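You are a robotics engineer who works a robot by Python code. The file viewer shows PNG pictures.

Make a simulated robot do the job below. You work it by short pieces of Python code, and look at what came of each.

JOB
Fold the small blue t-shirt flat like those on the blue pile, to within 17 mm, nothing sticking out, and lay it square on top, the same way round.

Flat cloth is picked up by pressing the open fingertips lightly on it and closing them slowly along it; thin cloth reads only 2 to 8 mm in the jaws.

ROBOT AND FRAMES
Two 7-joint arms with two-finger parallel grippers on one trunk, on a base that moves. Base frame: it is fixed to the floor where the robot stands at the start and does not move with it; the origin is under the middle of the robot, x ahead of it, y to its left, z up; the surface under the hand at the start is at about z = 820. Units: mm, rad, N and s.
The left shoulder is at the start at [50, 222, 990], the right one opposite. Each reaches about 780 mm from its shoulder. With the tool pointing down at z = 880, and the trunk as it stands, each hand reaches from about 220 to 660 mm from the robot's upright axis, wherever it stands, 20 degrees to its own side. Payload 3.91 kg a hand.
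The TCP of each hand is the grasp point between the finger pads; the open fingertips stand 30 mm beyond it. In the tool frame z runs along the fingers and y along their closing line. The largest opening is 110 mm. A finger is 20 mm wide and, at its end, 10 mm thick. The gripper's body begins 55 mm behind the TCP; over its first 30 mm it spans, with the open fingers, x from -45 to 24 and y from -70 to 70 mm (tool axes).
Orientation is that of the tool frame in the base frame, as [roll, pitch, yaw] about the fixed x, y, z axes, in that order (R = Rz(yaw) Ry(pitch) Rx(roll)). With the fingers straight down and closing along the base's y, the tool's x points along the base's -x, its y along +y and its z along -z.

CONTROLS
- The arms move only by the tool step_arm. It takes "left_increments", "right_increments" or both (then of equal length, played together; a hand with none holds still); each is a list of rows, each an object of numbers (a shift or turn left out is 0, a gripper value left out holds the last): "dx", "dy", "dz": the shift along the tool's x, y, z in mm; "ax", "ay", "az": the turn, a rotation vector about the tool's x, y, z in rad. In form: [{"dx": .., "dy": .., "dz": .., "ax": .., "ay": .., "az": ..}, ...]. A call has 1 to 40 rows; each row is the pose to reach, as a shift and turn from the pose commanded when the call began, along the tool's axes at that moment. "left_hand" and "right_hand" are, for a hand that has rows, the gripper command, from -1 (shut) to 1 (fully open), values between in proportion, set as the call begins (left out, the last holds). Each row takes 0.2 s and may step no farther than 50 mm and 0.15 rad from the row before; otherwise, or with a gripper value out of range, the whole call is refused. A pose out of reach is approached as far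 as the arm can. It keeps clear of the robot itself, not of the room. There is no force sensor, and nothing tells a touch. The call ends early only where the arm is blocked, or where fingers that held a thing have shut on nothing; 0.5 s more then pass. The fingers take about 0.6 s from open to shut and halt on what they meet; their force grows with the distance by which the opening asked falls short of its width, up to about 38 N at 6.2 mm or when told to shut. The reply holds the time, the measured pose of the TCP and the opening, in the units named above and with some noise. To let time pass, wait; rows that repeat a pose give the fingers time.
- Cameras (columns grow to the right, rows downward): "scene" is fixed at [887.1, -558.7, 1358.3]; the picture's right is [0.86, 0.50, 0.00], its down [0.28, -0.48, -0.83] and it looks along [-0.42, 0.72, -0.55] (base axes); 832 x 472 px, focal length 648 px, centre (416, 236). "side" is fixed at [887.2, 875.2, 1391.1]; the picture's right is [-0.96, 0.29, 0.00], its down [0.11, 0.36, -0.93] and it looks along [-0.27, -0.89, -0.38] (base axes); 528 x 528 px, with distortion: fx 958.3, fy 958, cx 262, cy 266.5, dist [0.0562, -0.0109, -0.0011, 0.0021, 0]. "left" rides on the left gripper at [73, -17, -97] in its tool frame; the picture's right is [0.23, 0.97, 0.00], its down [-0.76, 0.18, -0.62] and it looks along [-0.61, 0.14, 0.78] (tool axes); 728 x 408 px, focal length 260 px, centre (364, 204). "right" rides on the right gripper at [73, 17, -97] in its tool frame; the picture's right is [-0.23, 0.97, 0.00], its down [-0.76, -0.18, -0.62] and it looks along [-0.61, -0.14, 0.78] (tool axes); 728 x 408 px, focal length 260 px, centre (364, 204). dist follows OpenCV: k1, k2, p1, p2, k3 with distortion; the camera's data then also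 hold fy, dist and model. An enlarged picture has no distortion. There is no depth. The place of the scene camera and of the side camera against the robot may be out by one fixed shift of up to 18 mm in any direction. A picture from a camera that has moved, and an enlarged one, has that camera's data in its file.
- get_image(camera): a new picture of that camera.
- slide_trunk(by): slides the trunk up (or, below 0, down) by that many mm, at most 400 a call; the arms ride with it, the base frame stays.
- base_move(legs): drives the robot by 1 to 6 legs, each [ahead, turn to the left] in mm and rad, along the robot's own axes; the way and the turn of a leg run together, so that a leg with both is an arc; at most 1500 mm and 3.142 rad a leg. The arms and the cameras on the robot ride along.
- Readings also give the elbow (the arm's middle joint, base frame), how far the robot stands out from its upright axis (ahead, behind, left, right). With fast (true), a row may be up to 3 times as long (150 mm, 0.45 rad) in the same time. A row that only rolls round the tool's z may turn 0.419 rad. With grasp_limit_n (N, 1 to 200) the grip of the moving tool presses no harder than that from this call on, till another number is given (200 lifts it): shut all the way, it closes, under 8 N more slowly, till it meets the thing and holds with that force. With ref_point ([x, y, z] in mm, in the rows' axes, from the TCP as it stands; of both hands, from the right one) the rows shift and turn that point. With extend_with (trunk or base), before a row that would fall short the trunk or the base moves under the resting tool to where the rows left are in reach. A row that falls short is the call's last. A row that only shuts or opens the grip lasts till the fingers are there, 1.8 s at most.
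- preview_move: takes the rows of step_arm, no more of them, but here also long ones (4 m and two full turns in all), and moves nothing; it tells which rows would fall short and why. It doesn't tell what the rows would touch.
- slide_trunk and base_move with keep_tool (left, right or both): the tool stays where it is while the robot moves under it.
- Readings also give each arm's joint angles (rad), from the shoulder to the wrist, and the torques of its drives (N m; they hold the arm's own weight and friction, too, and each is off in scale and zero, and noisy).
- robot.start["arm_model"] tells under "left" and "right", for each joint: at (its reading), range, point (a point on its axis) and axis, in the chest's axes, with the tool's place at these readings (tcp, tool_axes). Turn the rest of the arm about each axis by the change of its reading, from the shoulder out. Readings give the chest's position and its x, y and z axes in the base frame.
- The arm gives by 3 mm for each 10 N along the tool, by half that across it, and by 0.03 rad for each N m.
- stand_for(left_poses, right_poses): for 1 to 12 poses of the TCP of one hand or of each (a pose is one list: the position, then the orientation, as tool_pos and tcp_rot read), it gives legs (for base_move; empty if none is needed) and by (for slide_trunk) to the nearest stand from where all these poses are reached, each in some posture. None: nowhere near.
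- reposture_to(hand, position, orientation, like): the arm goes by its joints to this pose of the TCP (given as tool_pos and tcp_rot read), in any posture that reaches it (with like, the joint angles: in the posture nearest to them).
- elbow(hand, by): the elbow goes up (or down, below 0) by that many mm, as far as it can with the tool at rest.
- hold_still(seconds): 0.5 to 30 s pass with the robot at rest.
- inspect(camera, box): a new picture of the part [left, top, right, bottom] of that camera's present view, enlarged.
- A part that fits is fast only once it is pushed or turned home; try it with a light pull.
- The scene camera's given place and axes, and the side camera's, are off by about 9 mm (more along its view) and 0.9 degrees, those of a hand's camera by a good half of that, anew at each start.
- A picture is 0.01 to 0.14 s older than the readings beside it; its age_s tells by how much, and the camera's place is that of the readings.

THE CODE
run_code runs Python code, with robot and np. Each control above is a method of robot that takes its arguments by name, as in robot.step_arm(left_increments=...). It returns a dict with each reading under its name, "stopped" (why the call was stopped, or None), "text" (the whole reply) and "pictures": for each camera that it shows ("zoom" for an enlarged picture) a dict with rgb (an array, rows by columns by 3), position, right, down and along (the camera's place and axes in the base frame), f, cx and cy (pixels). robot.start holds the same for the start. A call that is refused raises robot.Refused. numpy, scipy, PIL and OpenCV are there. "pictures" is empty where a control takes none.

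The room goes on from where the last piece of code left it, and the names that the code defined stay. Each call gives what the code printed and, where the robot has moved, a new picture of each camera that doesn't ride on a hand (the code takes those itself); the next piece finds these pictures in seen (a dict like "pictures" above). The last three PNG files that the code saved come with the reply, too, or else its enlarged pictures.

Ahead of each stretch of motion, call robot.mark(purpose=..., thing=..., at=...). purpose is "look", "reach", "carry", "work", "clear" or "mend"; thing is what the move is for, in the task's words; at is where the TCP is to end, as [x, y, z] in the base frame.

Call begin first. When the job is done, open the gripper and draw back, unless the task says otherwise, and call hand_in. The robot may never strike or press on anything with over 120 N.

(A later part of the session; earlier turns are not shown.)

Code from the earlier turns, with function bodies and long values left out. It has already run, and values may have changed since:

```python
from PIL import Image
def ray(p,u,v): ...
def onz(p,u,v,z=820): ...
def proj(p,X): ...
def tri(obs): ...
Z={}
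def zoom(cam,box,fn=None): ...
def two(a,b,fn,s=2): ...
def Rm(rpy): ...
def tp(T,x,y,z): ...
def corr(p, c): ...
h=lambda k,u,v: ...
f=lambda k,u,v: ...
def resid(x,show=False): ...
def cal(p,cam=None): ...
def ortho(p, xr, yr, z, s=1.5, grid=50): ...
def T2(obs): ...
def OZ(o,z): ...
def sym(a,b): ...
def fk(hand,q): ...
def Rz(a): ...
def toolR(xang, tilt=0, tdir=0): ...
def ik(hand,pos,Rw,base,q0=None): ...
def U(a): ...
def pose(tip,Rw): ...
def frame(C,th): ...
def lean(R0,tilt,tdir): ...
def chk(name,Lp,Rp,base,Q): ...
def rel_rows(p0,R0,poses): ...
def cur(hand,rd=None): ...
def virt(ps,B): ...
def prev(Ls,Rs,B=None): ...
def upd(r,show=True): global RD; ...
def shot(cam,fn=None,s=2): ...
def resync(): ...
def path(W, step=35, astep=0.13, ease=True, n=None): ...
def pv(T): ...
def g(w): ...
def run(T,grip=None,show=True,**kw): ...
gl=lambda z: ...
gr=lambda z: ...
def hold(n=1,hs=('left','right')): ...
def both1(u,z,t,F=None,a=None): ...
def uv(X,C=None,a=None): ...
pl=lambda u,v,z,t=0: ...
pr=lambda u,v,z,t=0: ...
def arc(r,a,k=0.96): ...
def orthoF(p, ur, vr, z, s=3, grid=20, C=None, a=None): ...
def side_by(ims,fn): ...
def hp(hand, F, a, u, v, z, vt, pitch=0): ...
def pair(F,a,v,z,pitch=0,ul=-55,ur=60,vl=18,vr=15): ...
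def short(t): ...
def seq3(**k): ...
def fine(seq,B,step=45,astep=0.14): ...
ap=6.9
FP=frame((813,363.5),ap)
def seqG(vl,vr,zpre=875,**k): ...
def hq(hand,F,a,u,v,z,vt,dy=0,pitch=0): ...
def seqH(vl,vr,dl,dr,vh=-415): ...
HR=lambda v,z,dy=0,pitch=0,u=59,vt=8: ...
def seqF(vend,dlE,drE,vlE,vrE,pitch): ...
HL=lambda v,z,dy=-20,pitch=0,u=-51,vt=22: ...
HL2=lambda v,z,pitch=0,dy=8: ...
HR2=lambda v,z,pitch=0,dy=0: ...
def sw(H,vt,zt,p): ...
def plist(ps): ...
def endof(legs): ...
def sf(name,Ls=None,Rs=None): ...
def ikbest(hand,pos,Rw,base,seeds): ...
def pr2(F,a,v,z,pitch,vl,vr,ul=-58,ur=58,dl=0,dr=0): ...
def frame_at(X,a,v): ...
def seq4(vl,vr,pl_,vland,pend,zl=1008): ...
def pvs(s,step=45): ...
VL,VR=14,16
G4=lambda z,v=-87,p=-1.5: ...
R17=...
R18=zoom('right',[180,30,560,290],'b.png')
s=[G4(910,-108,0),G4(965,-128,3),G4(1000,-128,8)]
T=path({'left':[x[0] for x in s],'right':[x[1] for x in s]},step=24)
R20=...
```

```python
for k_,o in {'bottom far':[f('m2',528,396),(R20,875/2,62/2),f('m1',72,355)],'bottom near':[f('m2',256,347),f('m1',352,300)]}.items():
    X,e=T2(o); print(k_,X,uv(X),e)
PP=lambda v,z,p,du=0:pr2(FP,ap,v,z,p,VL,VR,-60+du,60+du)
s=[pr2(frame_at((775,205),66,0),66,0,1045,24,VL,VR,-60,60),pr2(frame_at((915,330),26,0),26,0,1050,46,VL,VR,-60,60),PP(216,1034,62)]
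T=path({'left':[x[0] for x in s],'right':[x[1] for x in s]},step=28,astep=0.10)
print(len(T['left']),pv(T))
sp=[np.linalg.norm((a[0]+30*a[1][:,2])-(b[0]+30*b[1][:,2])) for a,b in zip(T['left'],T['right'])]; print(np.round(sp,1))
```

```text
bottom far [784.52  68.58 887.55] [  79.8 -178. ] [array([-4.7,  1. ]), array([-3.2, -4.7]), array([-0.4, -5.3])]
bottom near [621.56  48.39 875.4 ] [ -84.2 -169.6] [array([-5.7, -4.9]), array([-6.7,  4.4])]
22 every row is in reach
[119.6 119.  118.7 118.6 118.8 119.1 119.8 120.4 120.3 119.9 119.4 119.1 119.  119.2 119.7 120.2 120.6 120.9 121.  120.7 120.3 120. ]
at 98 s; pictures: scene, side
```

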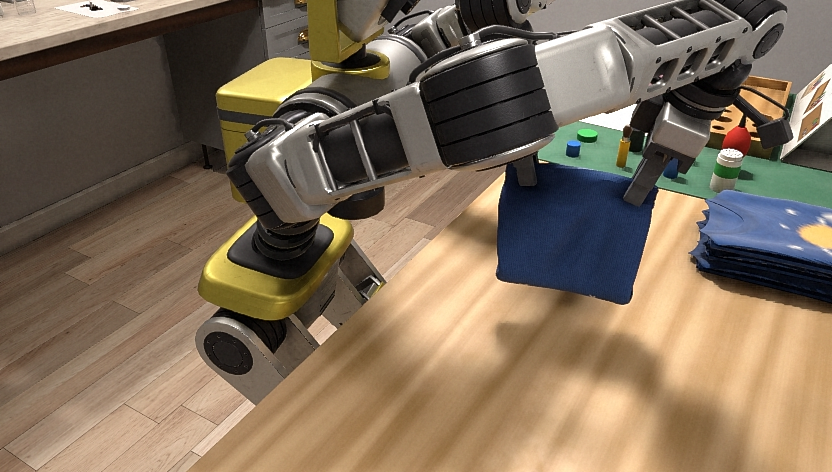

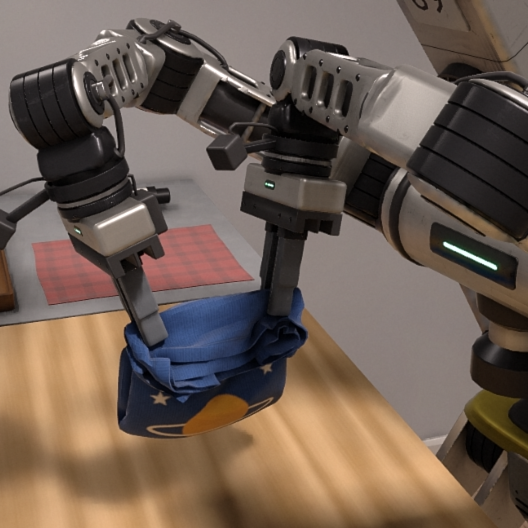

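```python
s=[pr2(frame_at((775,205),66,0),66,0,1045,24,VL,VR,-60,60),pr2(frame_at((912,330),26,0),26,0,1050,46,VL,VR,-60,60),PP(208,1032,62)]
T=path({'left':[x[0] for x in s],'right':[x[1] for x in s]},step=28,astep=0.10)
print(len(T['left']),pv(T))
if 'every row' in pv(T):
    robot.mark(purpose='carry',thing='folded blue t-shirt',at=[float(x) for x in PP(108,914,35)[0][0]])
    r=run(T)
    R21=shot('right','a.png'); L21=shot('left','b.png')
    Z['n1']=zoom('scene',[660,80,832,310],'c.png')
```

```text
22 every row is in reach
stopped None t 102.7 base [331.3, 83.4, 0.236] chest [335.5, 82.0, 1040.6]
  left [986.2, 452.5, 1045.3] [-2.046, -0.117, -1.667] w 9.0 elb [537.0, 521.0, 1083.0] q [1.735, 0.618, -1.55, 1.072, -1.604, 0.641, -1.333]
  right [1003.1, 317.5, 1044.8] [-2.044, 0.131, -1.204] w 7.4 elb [675.0, 17.0, 1154.0] q [2.021, -0.216, -2.285, 0.744, -1.595, 0.604, 2.801]
  err left [ 0.3   0.33 -0.37] [-3.27 -0.78  0.18] tq [14.56, 0.18, 4.11, -0.86, -0.04, -0.64, 0.06]
  err right [ 0.68 -0.15 -0.74] [ 0.9   1.1  -1.51] tq [15.76, 3.62, 2.75, -4.66, -0.51, -0.36, 0.05]
at 103 s; pictures: scene, side, a.png, b.png, c.png
```

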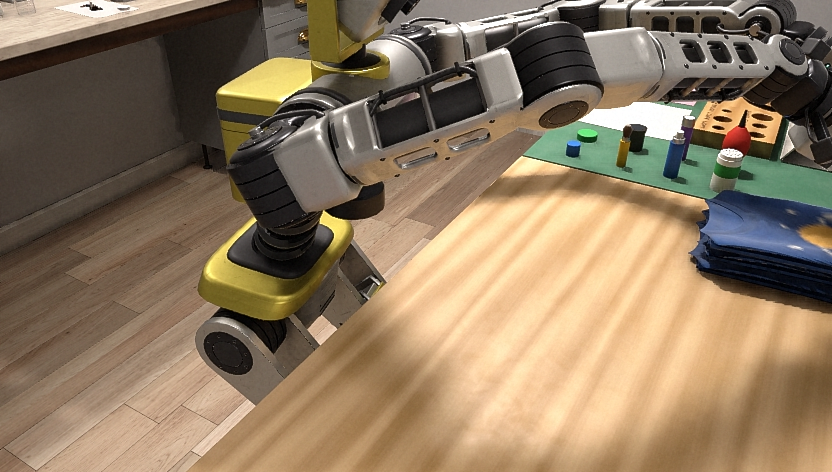

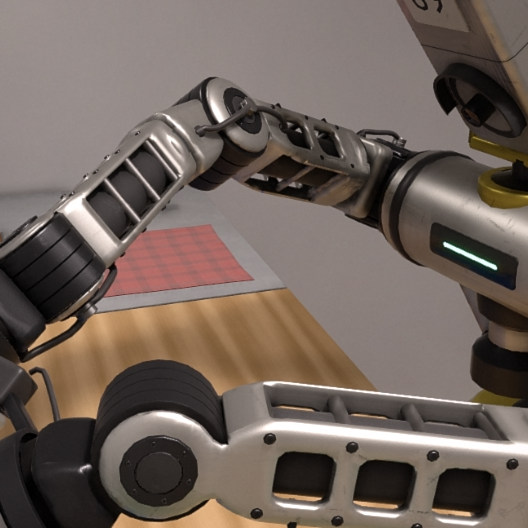

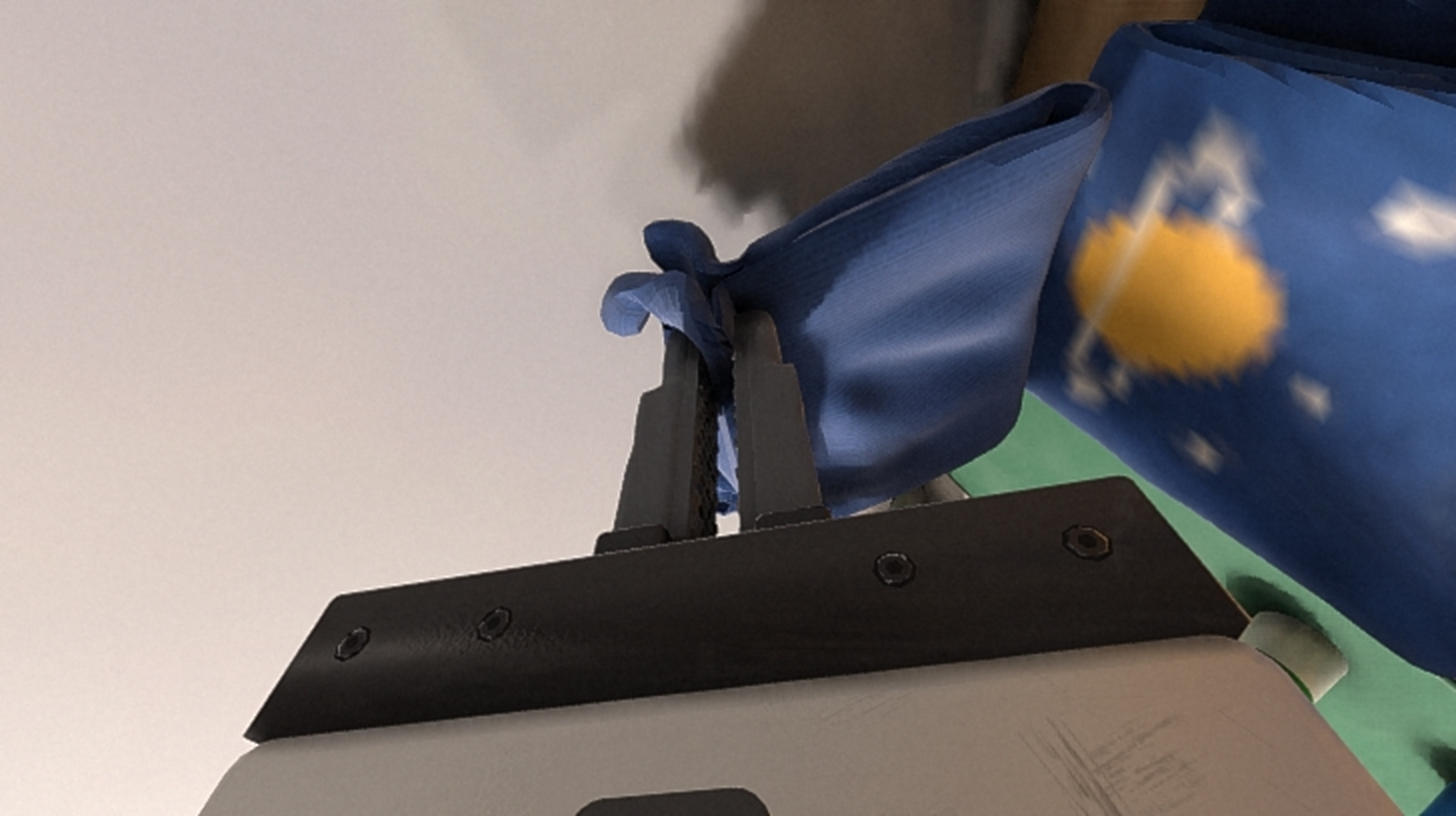

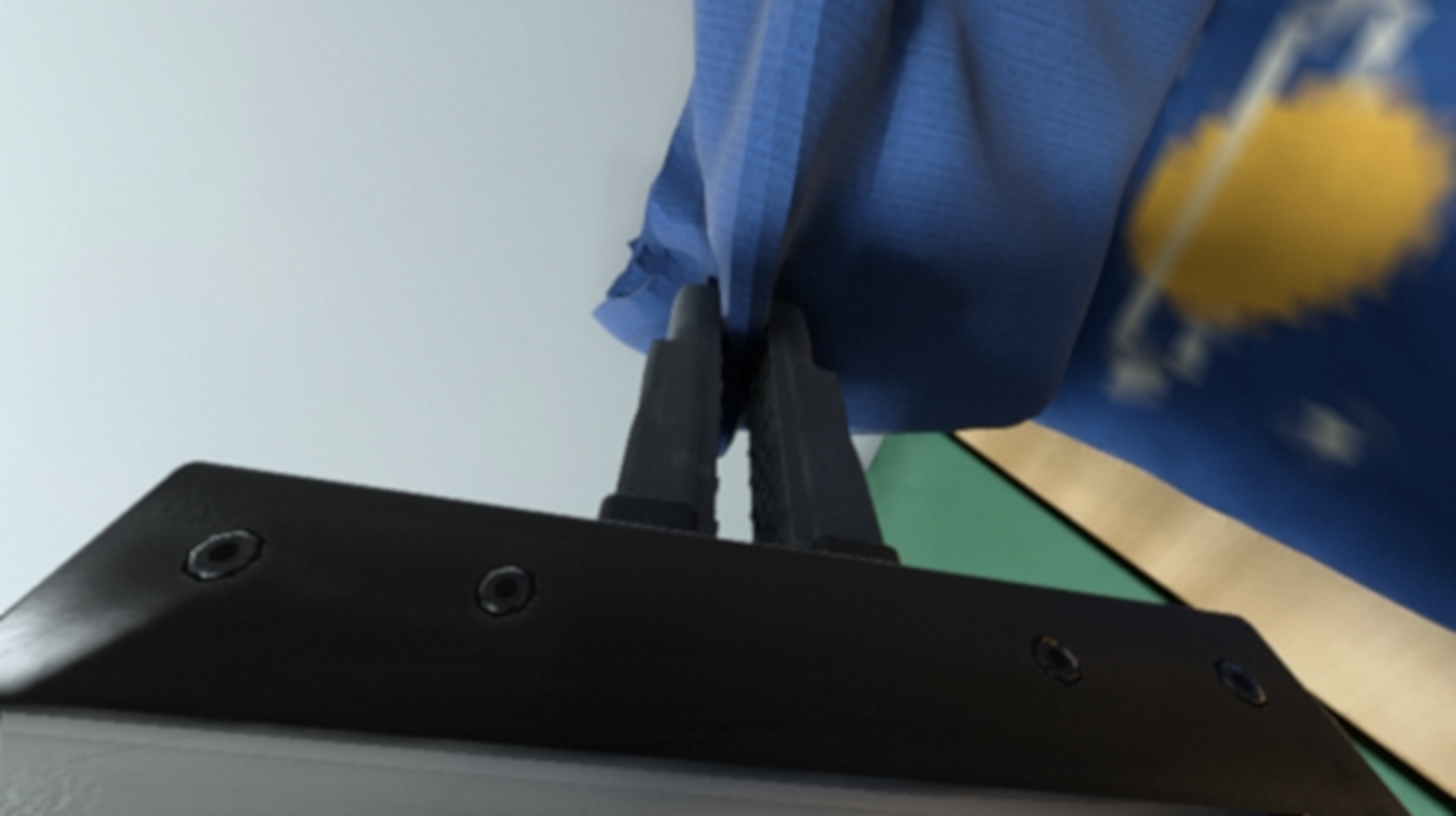

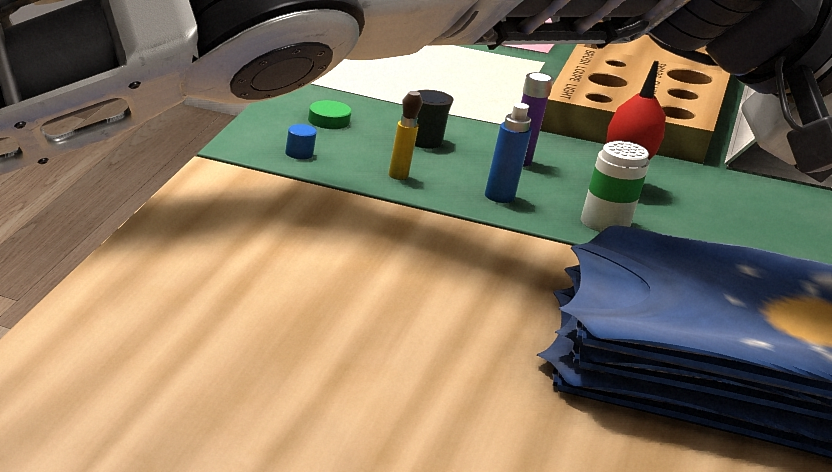

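```python
CP=(813,363.5)
def up_(X): return np.r_[uv(X,CP,ap),round(X[2],1)]
def onu(o,u):
    p,d=ray(cal(o[0]),o[1],o[2]); e=U(ap-90); t=(u-(p-np.array([*CP,0]))@e)/(d@e); return p+t*d
for u in (80,86): print('bottom right',up_(onu((R21,1100/2,90/2),u)),'print side',up_(onu((R21,1050/2,88/2),u)),'tail',up_(onu((R21,601/2,310/2),u)))
print('bottom left',up_(onu((R21,1010/2,435/2),-85)),up_(onu((L21,1042/2,412/2),-85)),up_(T2([(R21,1010/2,435/2),(L21,1042/2,412/2)])[0]))
print('pile far right',up_(OZ((R21,1122/2,26/2),872)),'right edge',up_(OZ((R21,1300/2,70/2),878)),up_(OZ((R21,1450/2,100/2),880)),'left edge',up_(OZ((R21,1030/2,395/2),876)),up_(OZ((R21,1440/2,675/2),878)),up_(OZ((L21,1040/2,422/2),876)),up_(OZ((L21,1450/2,628/2),878)))
print('star',up_(T2([(R21,1200/2,452/2),(L21,1330/2,432/2)])[0]))
s=[PP(206,1010,62),PP(190,986,59),PP(150,945,49),PP(116,918,38)]
T=path({'left':[x[0] for x in s],'right':[x[1] for x in s]},step=14,astep=0.06)
print(len(T['left']),pv(T))
```

```text
bottom right [ 80.  196.1 906.5] print side [ 80.  207.3 912.1] tail [  80.   224.8 1055.2]
bottom right [ 86.  190.3 916.9] print side [ 86.  200.8 922.2] tail [  86.   217.1 1055.7]
bottom left [-85.  181.  908.9] [-85.  196.  876.4] [-74.9 179.1 915.3]
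pile far right [ 79.3 214.9 872. ] right edge [ 80.9 164.5 878. ] [ 82.4 136.1 880. ] left edge [-94.4 194.6 876. ] [-84.8  26.5 878. ] [-89.3 195.1 876. ] [-88.6  81.8 878. ]
star [-53.  122.  880.3]
12 every row is in reach
at 103 s; pictures: scene, side
```

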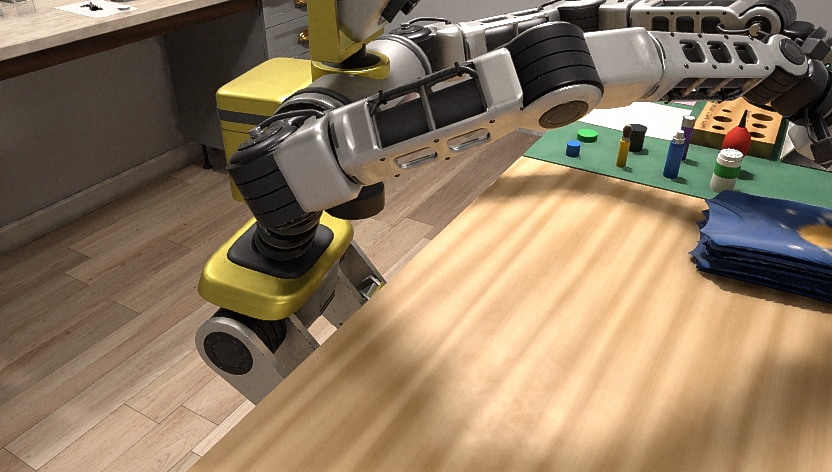

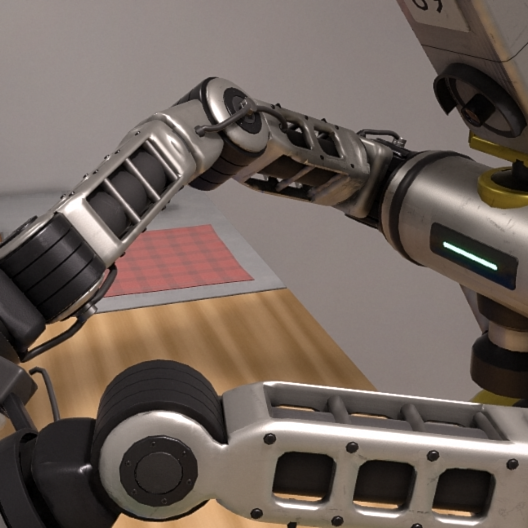

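```python
def PQ(v,z,p,vr=VR,du=0,vl=VL): return pr2(FP,ap,v,z,p,vl,vr,-60+du,60+du)
for v,p,vr in ((225,66,16),(232,70,16),(240,74,16),(240,70,22),(245,76,22),(238,66,26),(250,80,24)):
    s=[PQ(v-5,1024,p,vr),PQ(v,995,p,vr),PQ(v-22,975,p-4,vr),PQ(165,945,52,(vr+VR)/2),PQ(116,918,38)]
    T=path({'left':[x[0] for x in s],'right':[x[1] for x in s]},step=14,astep=0.06)
    print(v,p,vr,len(T['left']),short(pv(T)))
```

```text
225 66 16 14 every row is in reach
232 70 16 17 every row is in reach
240 74 16 19 every row is in reach
240 70 22 17 every row is in reach
245 76 22 21 every row is in reach
238 66 26 18 every row is in reach
250 80 24 23 every row is in reach
at 103 s; pictures: scene, side
```

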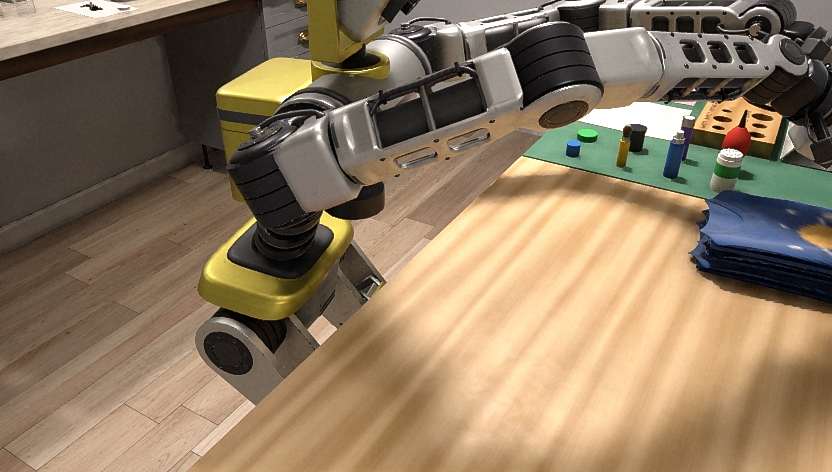

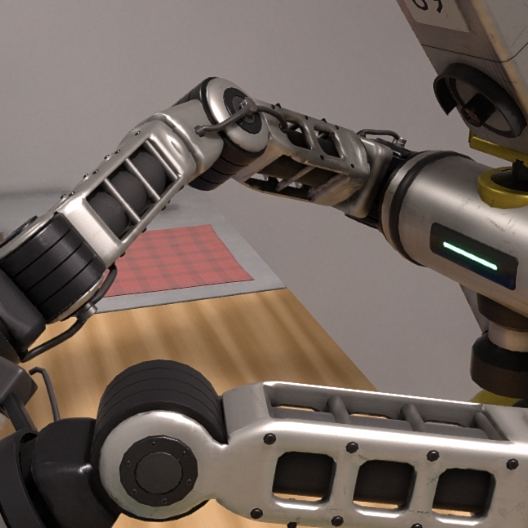

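```python
s=[PQ(234,1022,72,du=-1),PQ(239,992,74,du=-1),PQ(214,972,68,du=-1),PQ(170,946,54,du=-1),PQ(124,921,40,du=-1)]
T=path({'left':[x[0] for x in s],'right':[x[1] for x in s]},step=14,astep=0.06)
print(len(T['left']),pv(T))
if 'every row' in pv(T):
    r=run(T)
    R22=shot('right','a.png'); L22=shot('left','b.png')
    Z['n1']=zoom('scene',[660,130,832,310],'c.png')
```

```text
17 every row is in reach
stopped None t 107.2 base [331.3, 83.4, 0.236] chest [335.4, 81.9, 1041.9]
  left [908.9, 444.2, 943.0] [-2.431, -0.189, -1.611] w 8.6 elb [507.0, 549.0, 1070.0] q [1.7, 0.761, -1.637, 1.326, -1.546, 0.885, -1.196]
  right [925.8, 309.8, 943.0] [-2.424, 0.209, -1.264] w 7.0 elb [716.0, -27.0, 1085.0] q [1.723, -0.019, -1.679, 1.038, -1.948, 1.037, 2.793]
  err left [-0.43  0.29 -0.3 ] [-2.5   2.48 -2.17] tq [12.65, -1.15, 5.03, -1.64, 0.16, -0.22, 0.05]
  err right [ 0.02  0.41 -0.09] [-3.6  -1.07  4.11] tq [14.92, 0.68, 5.8, -1.4, -0.32, -0.21, -0.02]
at 110 s; pictures: scene, side, a.png, b.png, c.png
```

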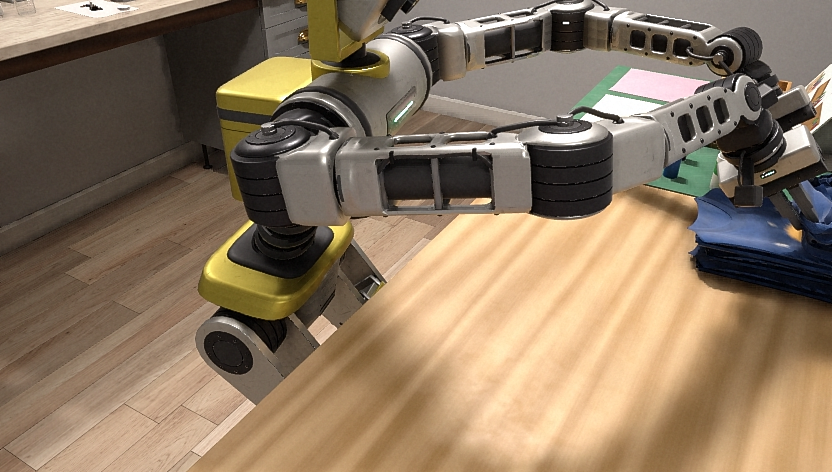

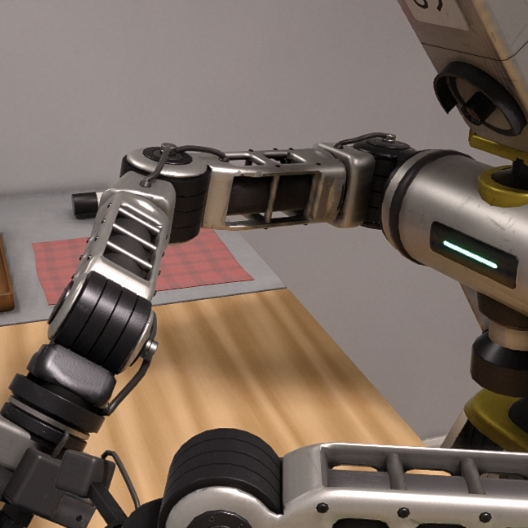

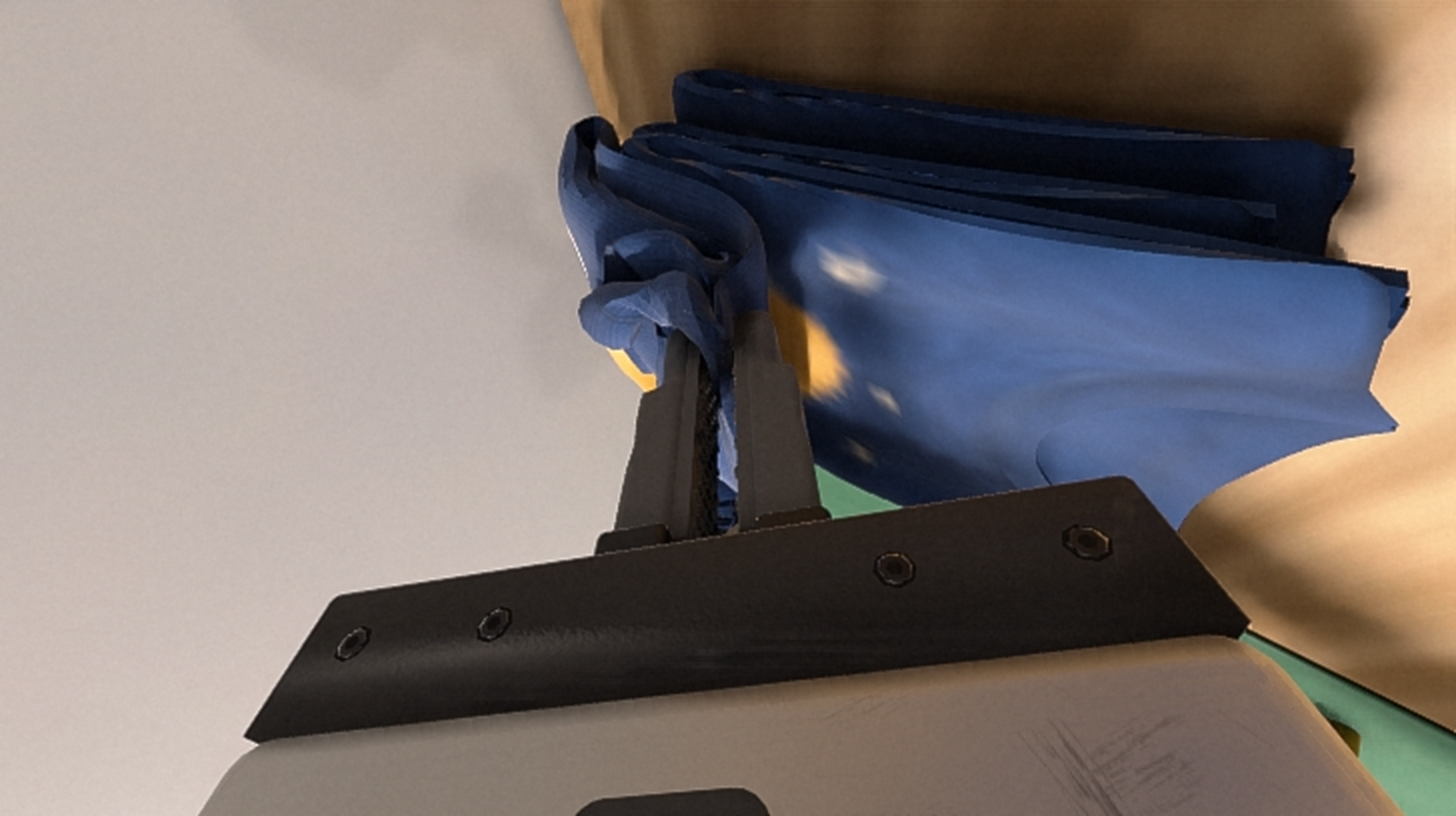

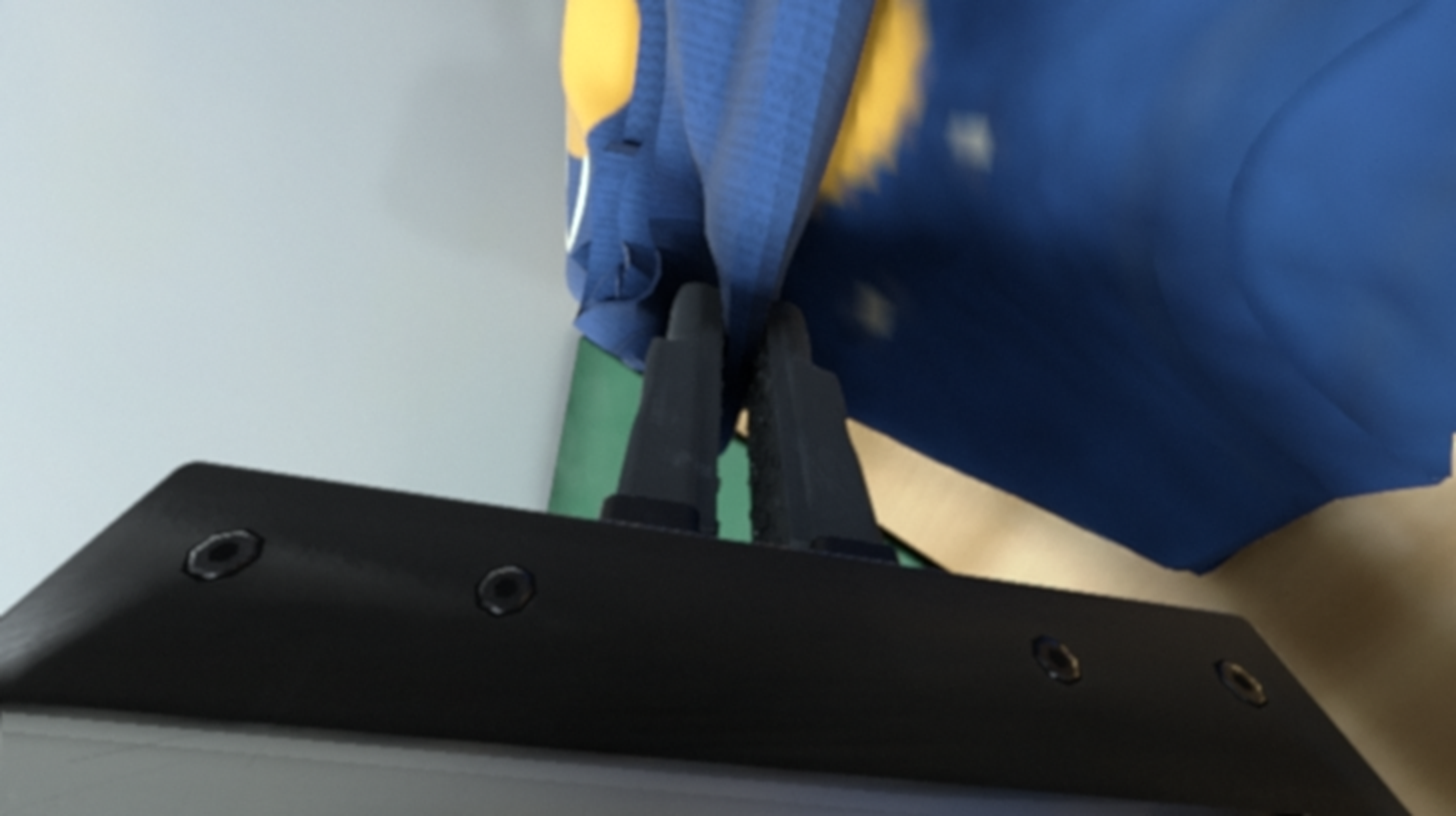

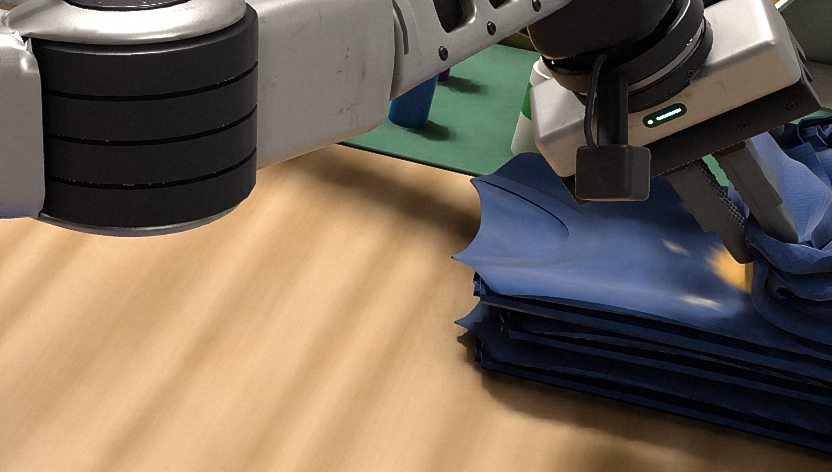

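```python
Z['sp3']=zoom('scene',[685,180,832,310]); 
im=np.concatenate([Z['sp2']['rgb'],Z['sp3']['rgb']],0); Image.fromarray(im).resize((1248,1416),Image.LANCZOS).save('a.png')
Z['rp3']=zoom('right',[260,10,480,200],'b.png')
Z['rp4']=zoom('right',[560,40,728,240],'c.png')
```

```text
at 113 s; pictures: a.png, b.png, c.png
```

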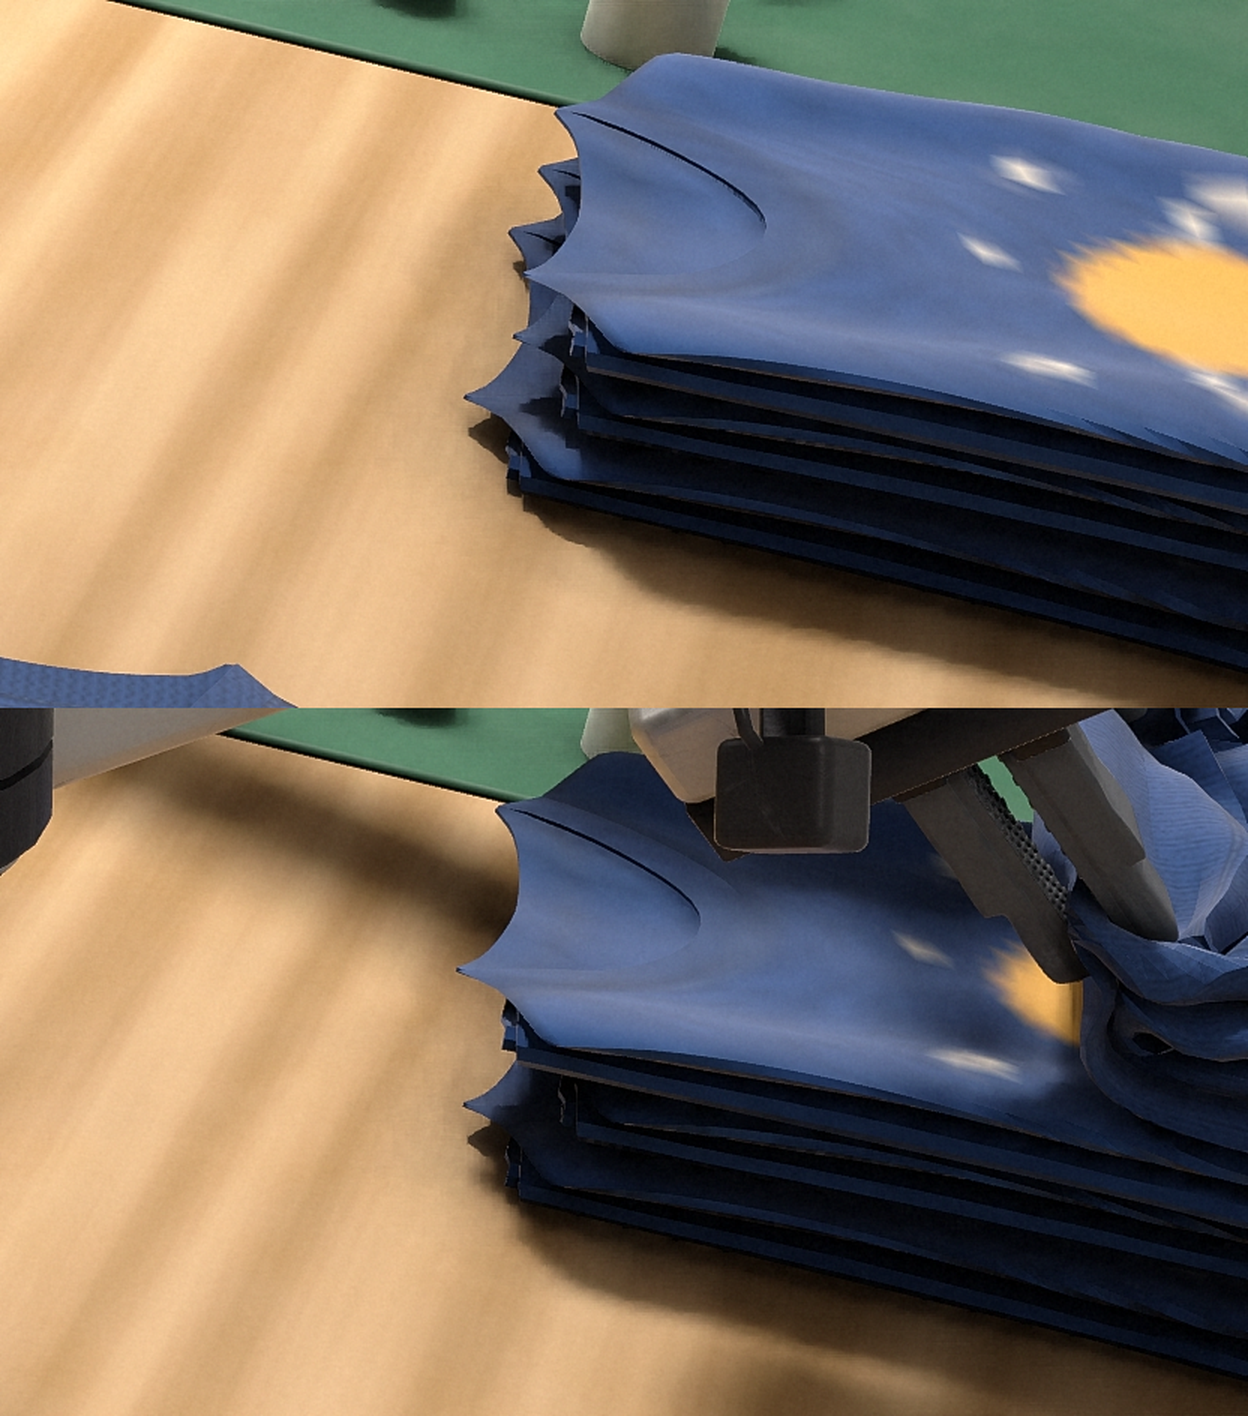

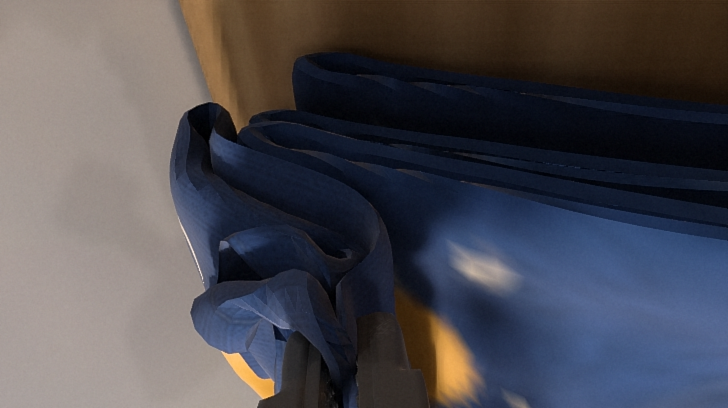

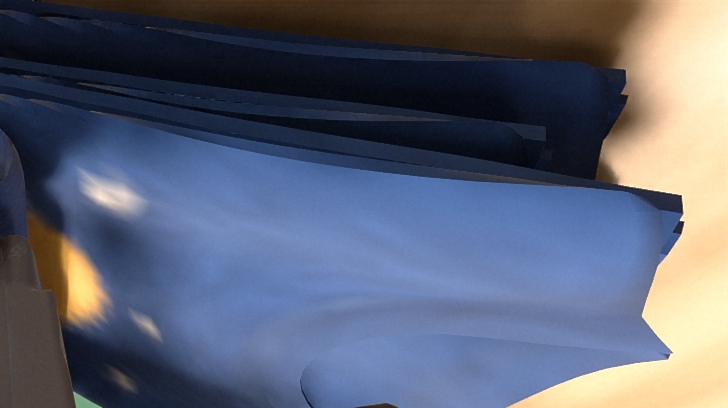

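```python
g3=lambda u,v:(Z['sp3'],u/1.5,(v-708)/1.5); g2=lambda u,v:(Z['sp2'],u/1.5,v/1.5)
for nm,a,b,z in (('peakR',g2(524,274),g3(456,970),871.4),('peakL',g2(555,111),g3(496,808),871.4),('shR',g2(626,352),g3(556,1046),877.6),('bot peakR',g2(463,398),g3(462,1105),830)):
    print(nm,up_(OZ(a,z)),up_(OZ(b,z)))
print('tri peakR',up_(T2([g3(456,970),f('rp4',672,354)])[0]))
print('top far',up_(onu(f('rp3',240,137),81)),'mid far',up_(onu(f('rp3',250,120),81)),'bot far',up_(onu(f('rp3',293,68),80)))
for u in (76,82,88): print(u,'packet fold',up_(onu(f('rp3',205,103),u)),up_(onu(f('rp3',183,115),u)),'top',up_(onu(f('rp3',170,180),u)),'belly',up_(onu(f('rp3',385,235),u)),up_(onu(f('rp3',340,185),u)))
print('belly tri',up_(T2([f('rp3',380,225),g3(1090,1080)])[0]))
```

```text
peakR [ 48.5   0.7 871.4] [ 49.9 -16.2 871.4]
peakL [-49.8   1.3 871.4] [-49.3 -14.7 871.4]
shR [ 88.4  26.8 877.6] [ 89.1  10.2 877.6]
bot peakR [ 48.5  -5.4 830. ] [ 48.1  -5.7 830. ]
tri peakR [ 48.8 -16.  870.4]
top far [ 81.  194.7 875.8] mid far [ 81.  198.5 866.5] bot far [ 80.  207.9 832.1]
76 packet fold [ 76.  236.  854.7] [ 76.  239.2 863.9] top [ 76.  211.  897.1] belly [ 76.  125.6 894.9] [ 76.  151.  880.8]
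82 packet fold [ 82.  223.6 863.3] [ 82.  226.6 871.9] top [ 82.  200.2 902.9] belly [ 82.  120.4 900.9] [ 82.  144.1 887.7]
88 packet fold [ 88.  211.1 871.9] [ 88.  213.9 879.9] top [ 88.  189.4 908.8] belly [ 88.  115.1 906.9] [ 88.  137.3 894.6]
belly tri [ 78.  127.4 894. ]
at 113 s; pictures: none, as the robot has not moved
```

```python
s=[PQ(160,950,52,du=-1),PQ(198,985,66,du=-1),PQ(208,1016,72,du=-1)]
T=path({'left':[x[0] for x in s],'right':[x[1] for x in s]},step=15,astep=0.07)
print(len(T['left']),pv(T))
if 'every row' in pv(T):
    robot.mark(purpose='mend',thing='folded blue t-shirt',at=[float(x) for x in PQ(84,916,36)[0][0]])
    r=run(T)
    R23=shot('right','a.png'); L23=shot('left','b.png')
    Z['sp4']=zoom('scene',[685,180,832,310],'c.png')
```

```text
10 every row is in reach
stopped None t 115.6 base [331.3, 83.4, 0.236] chest [335.5, 81.9, 1040.6]
  left [983.9, 452.1, 1024.2] [-1.876, -0.073, -1.682] w 8.6 elb [523.0, 537.0, 1060.0] q [1.651, 0.696, -1.569, 1.218, -1.899, 0.401, -1.108]
  right [1000.2, 318.6, 1024.2] [-1.873, 0.087, -1.183] w 7.0 elb [710.0, -15.0, 1092.0] q [1.759, -0.065, -1.78, 0.918, -2.494, 0.803, 3.018]
  err left [ 0.09 -0.83 -0.8 ] [ 1.79 -0.4   1.21] tq [13.8, 0.47, 4.91, -0.69, 0.0, -0.72, 0.13]
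  err right [-0.15  0.19 -0.71] [1.79 0.16 1.09] tq [15.29, 1.97, 5.14, -1.68, -0.76, -0.14, -0.09]
at 116 s; pictures: scene, side, a.png, b.png, c.png
```

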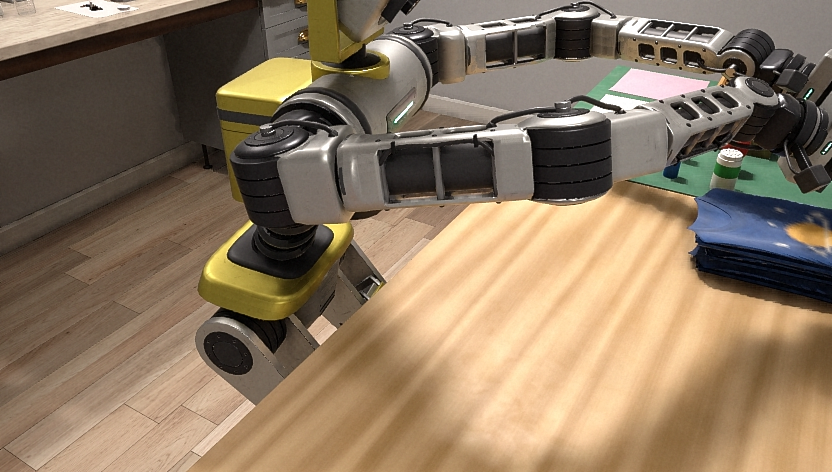

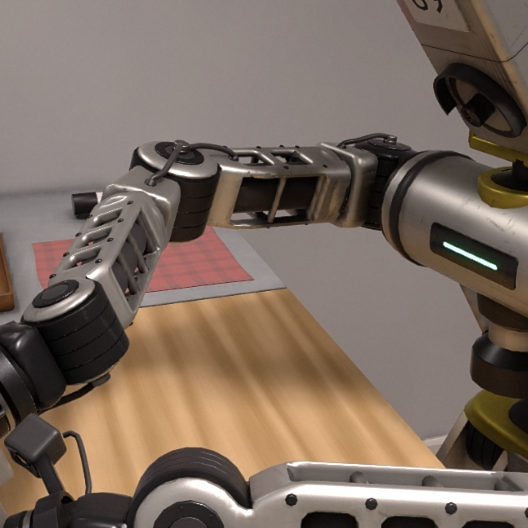

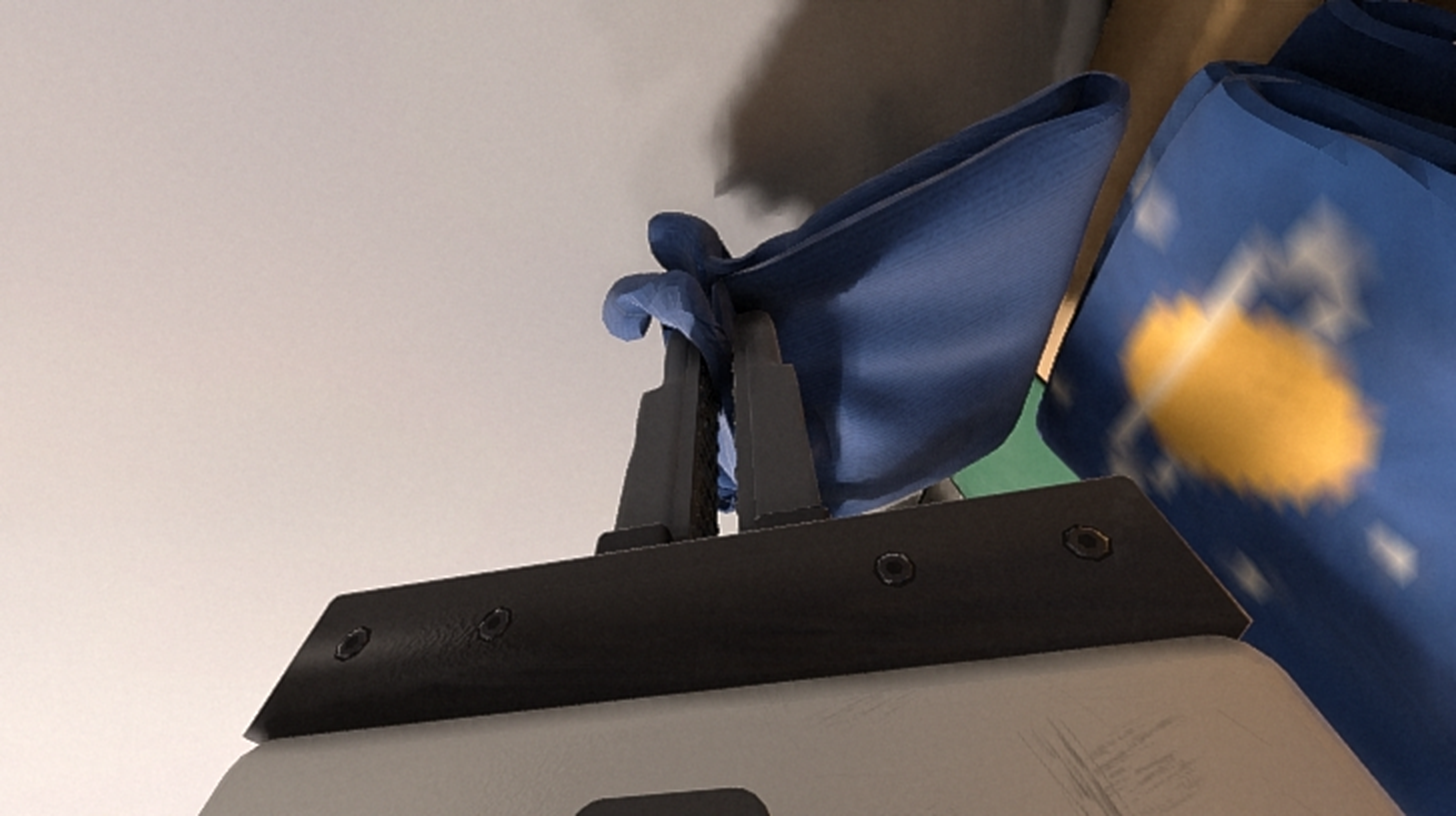

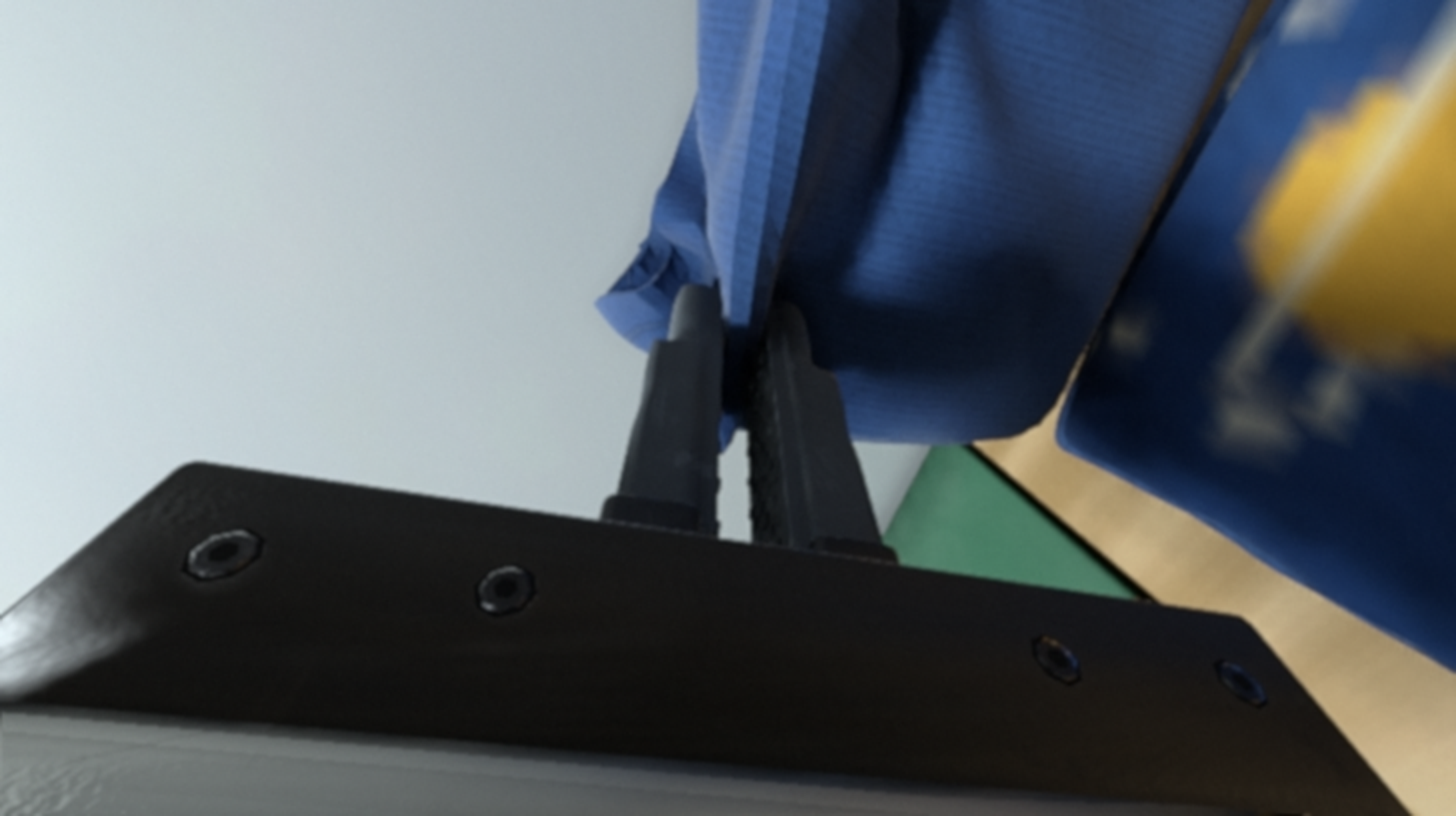

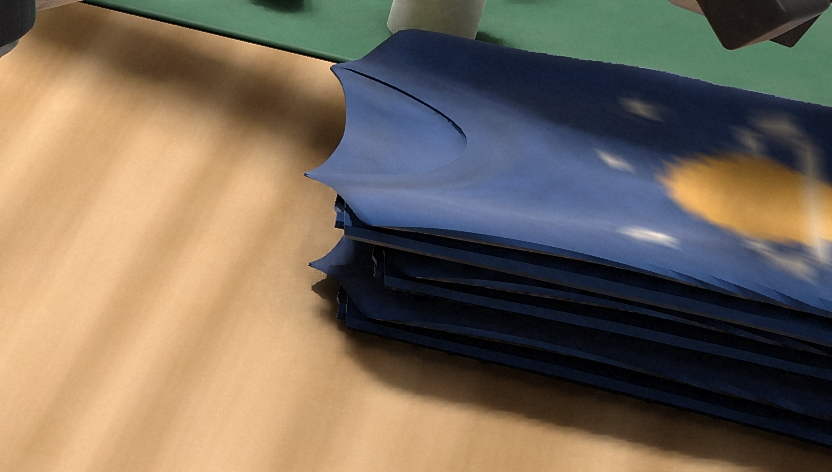

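```python
for u in (78,83): print('bottom right',up_(onu((R23,1122/2,80/2),u)),'print side',up_(onu((R23,1075/2,75/2),u)),'hem side',up_(onu((R23,1110/2,115/2),u)))
print('bottom left tri',*[up_(x) if i==0 else x for i,x in enumerate(T2([(R23,1005/2,442/2),(L23,1040/2,422/2)]))])
print('pile far-left tri',*[up_(x) if i==0 else x for i,x in enumerate(T2([(R23,1038/2,425/2),(L23,1058/2,438/2)]))])
print('pile far right',up_(OZ((R23,1222/2,82/2),870)),up_(OZ((R23,1140/2,190/2),872)))
print('stars',up_(T2([(R23,1248/2,575/2),f('sp4',640,108)])[0]),up_(T2([(R23,1392/2,555/2),f('sp4',614,160)])[0]))
# rays along the bottom edge, on planes of constant u
for (a,b),u in (((1110,170),55),((1075,275),20),((1045,360),-25)): print(u,up_(onu((R23,a/2,b/2),u)))
```

```text
bottom right [ 78.  218.7 881.9] print side [ 78.  229.6 887.6] hem side [ 78.  207.5 896.1]
bottom right [ 83.  212.4 890. ] print side [ 83.  222.7 895.4] hem side [ 83.  201.9 903.5]
bottom left tri [-77.8 197.2 899.2] [array([-0., -0.]), array([0.1, 0. ])]
pile far-left tri [-86.9 202.  875.2] [array([-1.2, -0.5]), array([1.6, 0.7])]
pile far right [ 79. 200. 870.] [ 45.1 206.5 872. ]
stars [-55.1 105.3 877.2] [ -5.3  95.2 877.1]
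55 [ 55.  210.7 883.4]
20 [ 20.  204.3 888.6]
-25 [-25.  201.9 888.9]
at 116 s; pictures: none, as the robot has not moved
```

```python
s=[PQ(200,1012,71,du=-1),PQ(193,1003,70,du=-1),PQ(177,993,66,du=-1),PQ(153,975,58,du=-1),PQ(124,951,48,du=-1),PQ(96,922,38,du=-1)]
T=path({'left':[x[0] for x in s],'right':[x[1] for x in s]},step=10,astep=0.05)
print(len(T['left']),pv(T))
if 'every row' in pv(T):
    robot.mark(purpose='carry',thing='folded blue t-shirt',at=[float(x) for x in PQ(90,918,36)[0][0]])
    r=run(T)
    R24=shot('right','a.png'); L24=shot('left','b.png')
    Z['sp5']=zoom('scene',[685,160,832,310],'c.png')
```

```text
15 every row is in reach
stopped None t 119.4 base [331.3, 83.4, 0.236] chest [335.4, 82.0, 1042.2]
  left [881.9, 440.7, 945.0] [-2.461, -0.195, -1.606] w 8.2 elb [489.0, 561.0, 1070.0] q [1.707, 0.833, -1.62, 1.45, -1.573, 0.934, -1.133]
  right [899.2, 306.4, 944.8] [-2.457, 0.22, -1.278] w 7.0 elb [721.0, -38.0, 1076.0] q [1.684, 0.021, -1.581, 1.166, -2.023, 1.145, 2.857]
  err left [-0.41  0.06  0.06] [-3.28 -2.53 -2.8 ] tq [11.45, -0.38, 4.69, -0.68, 0.14, -0.37, 0.11]
  err right [0.44 0.28 0.08] [ 1.6  -1.67 -2.83] tq [14.68, 0.78, 6.01, -0.69, -0.4, -0.23, -0.06]
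at 121 s; pictures: scene, side, a.png, b.png, c.png
```

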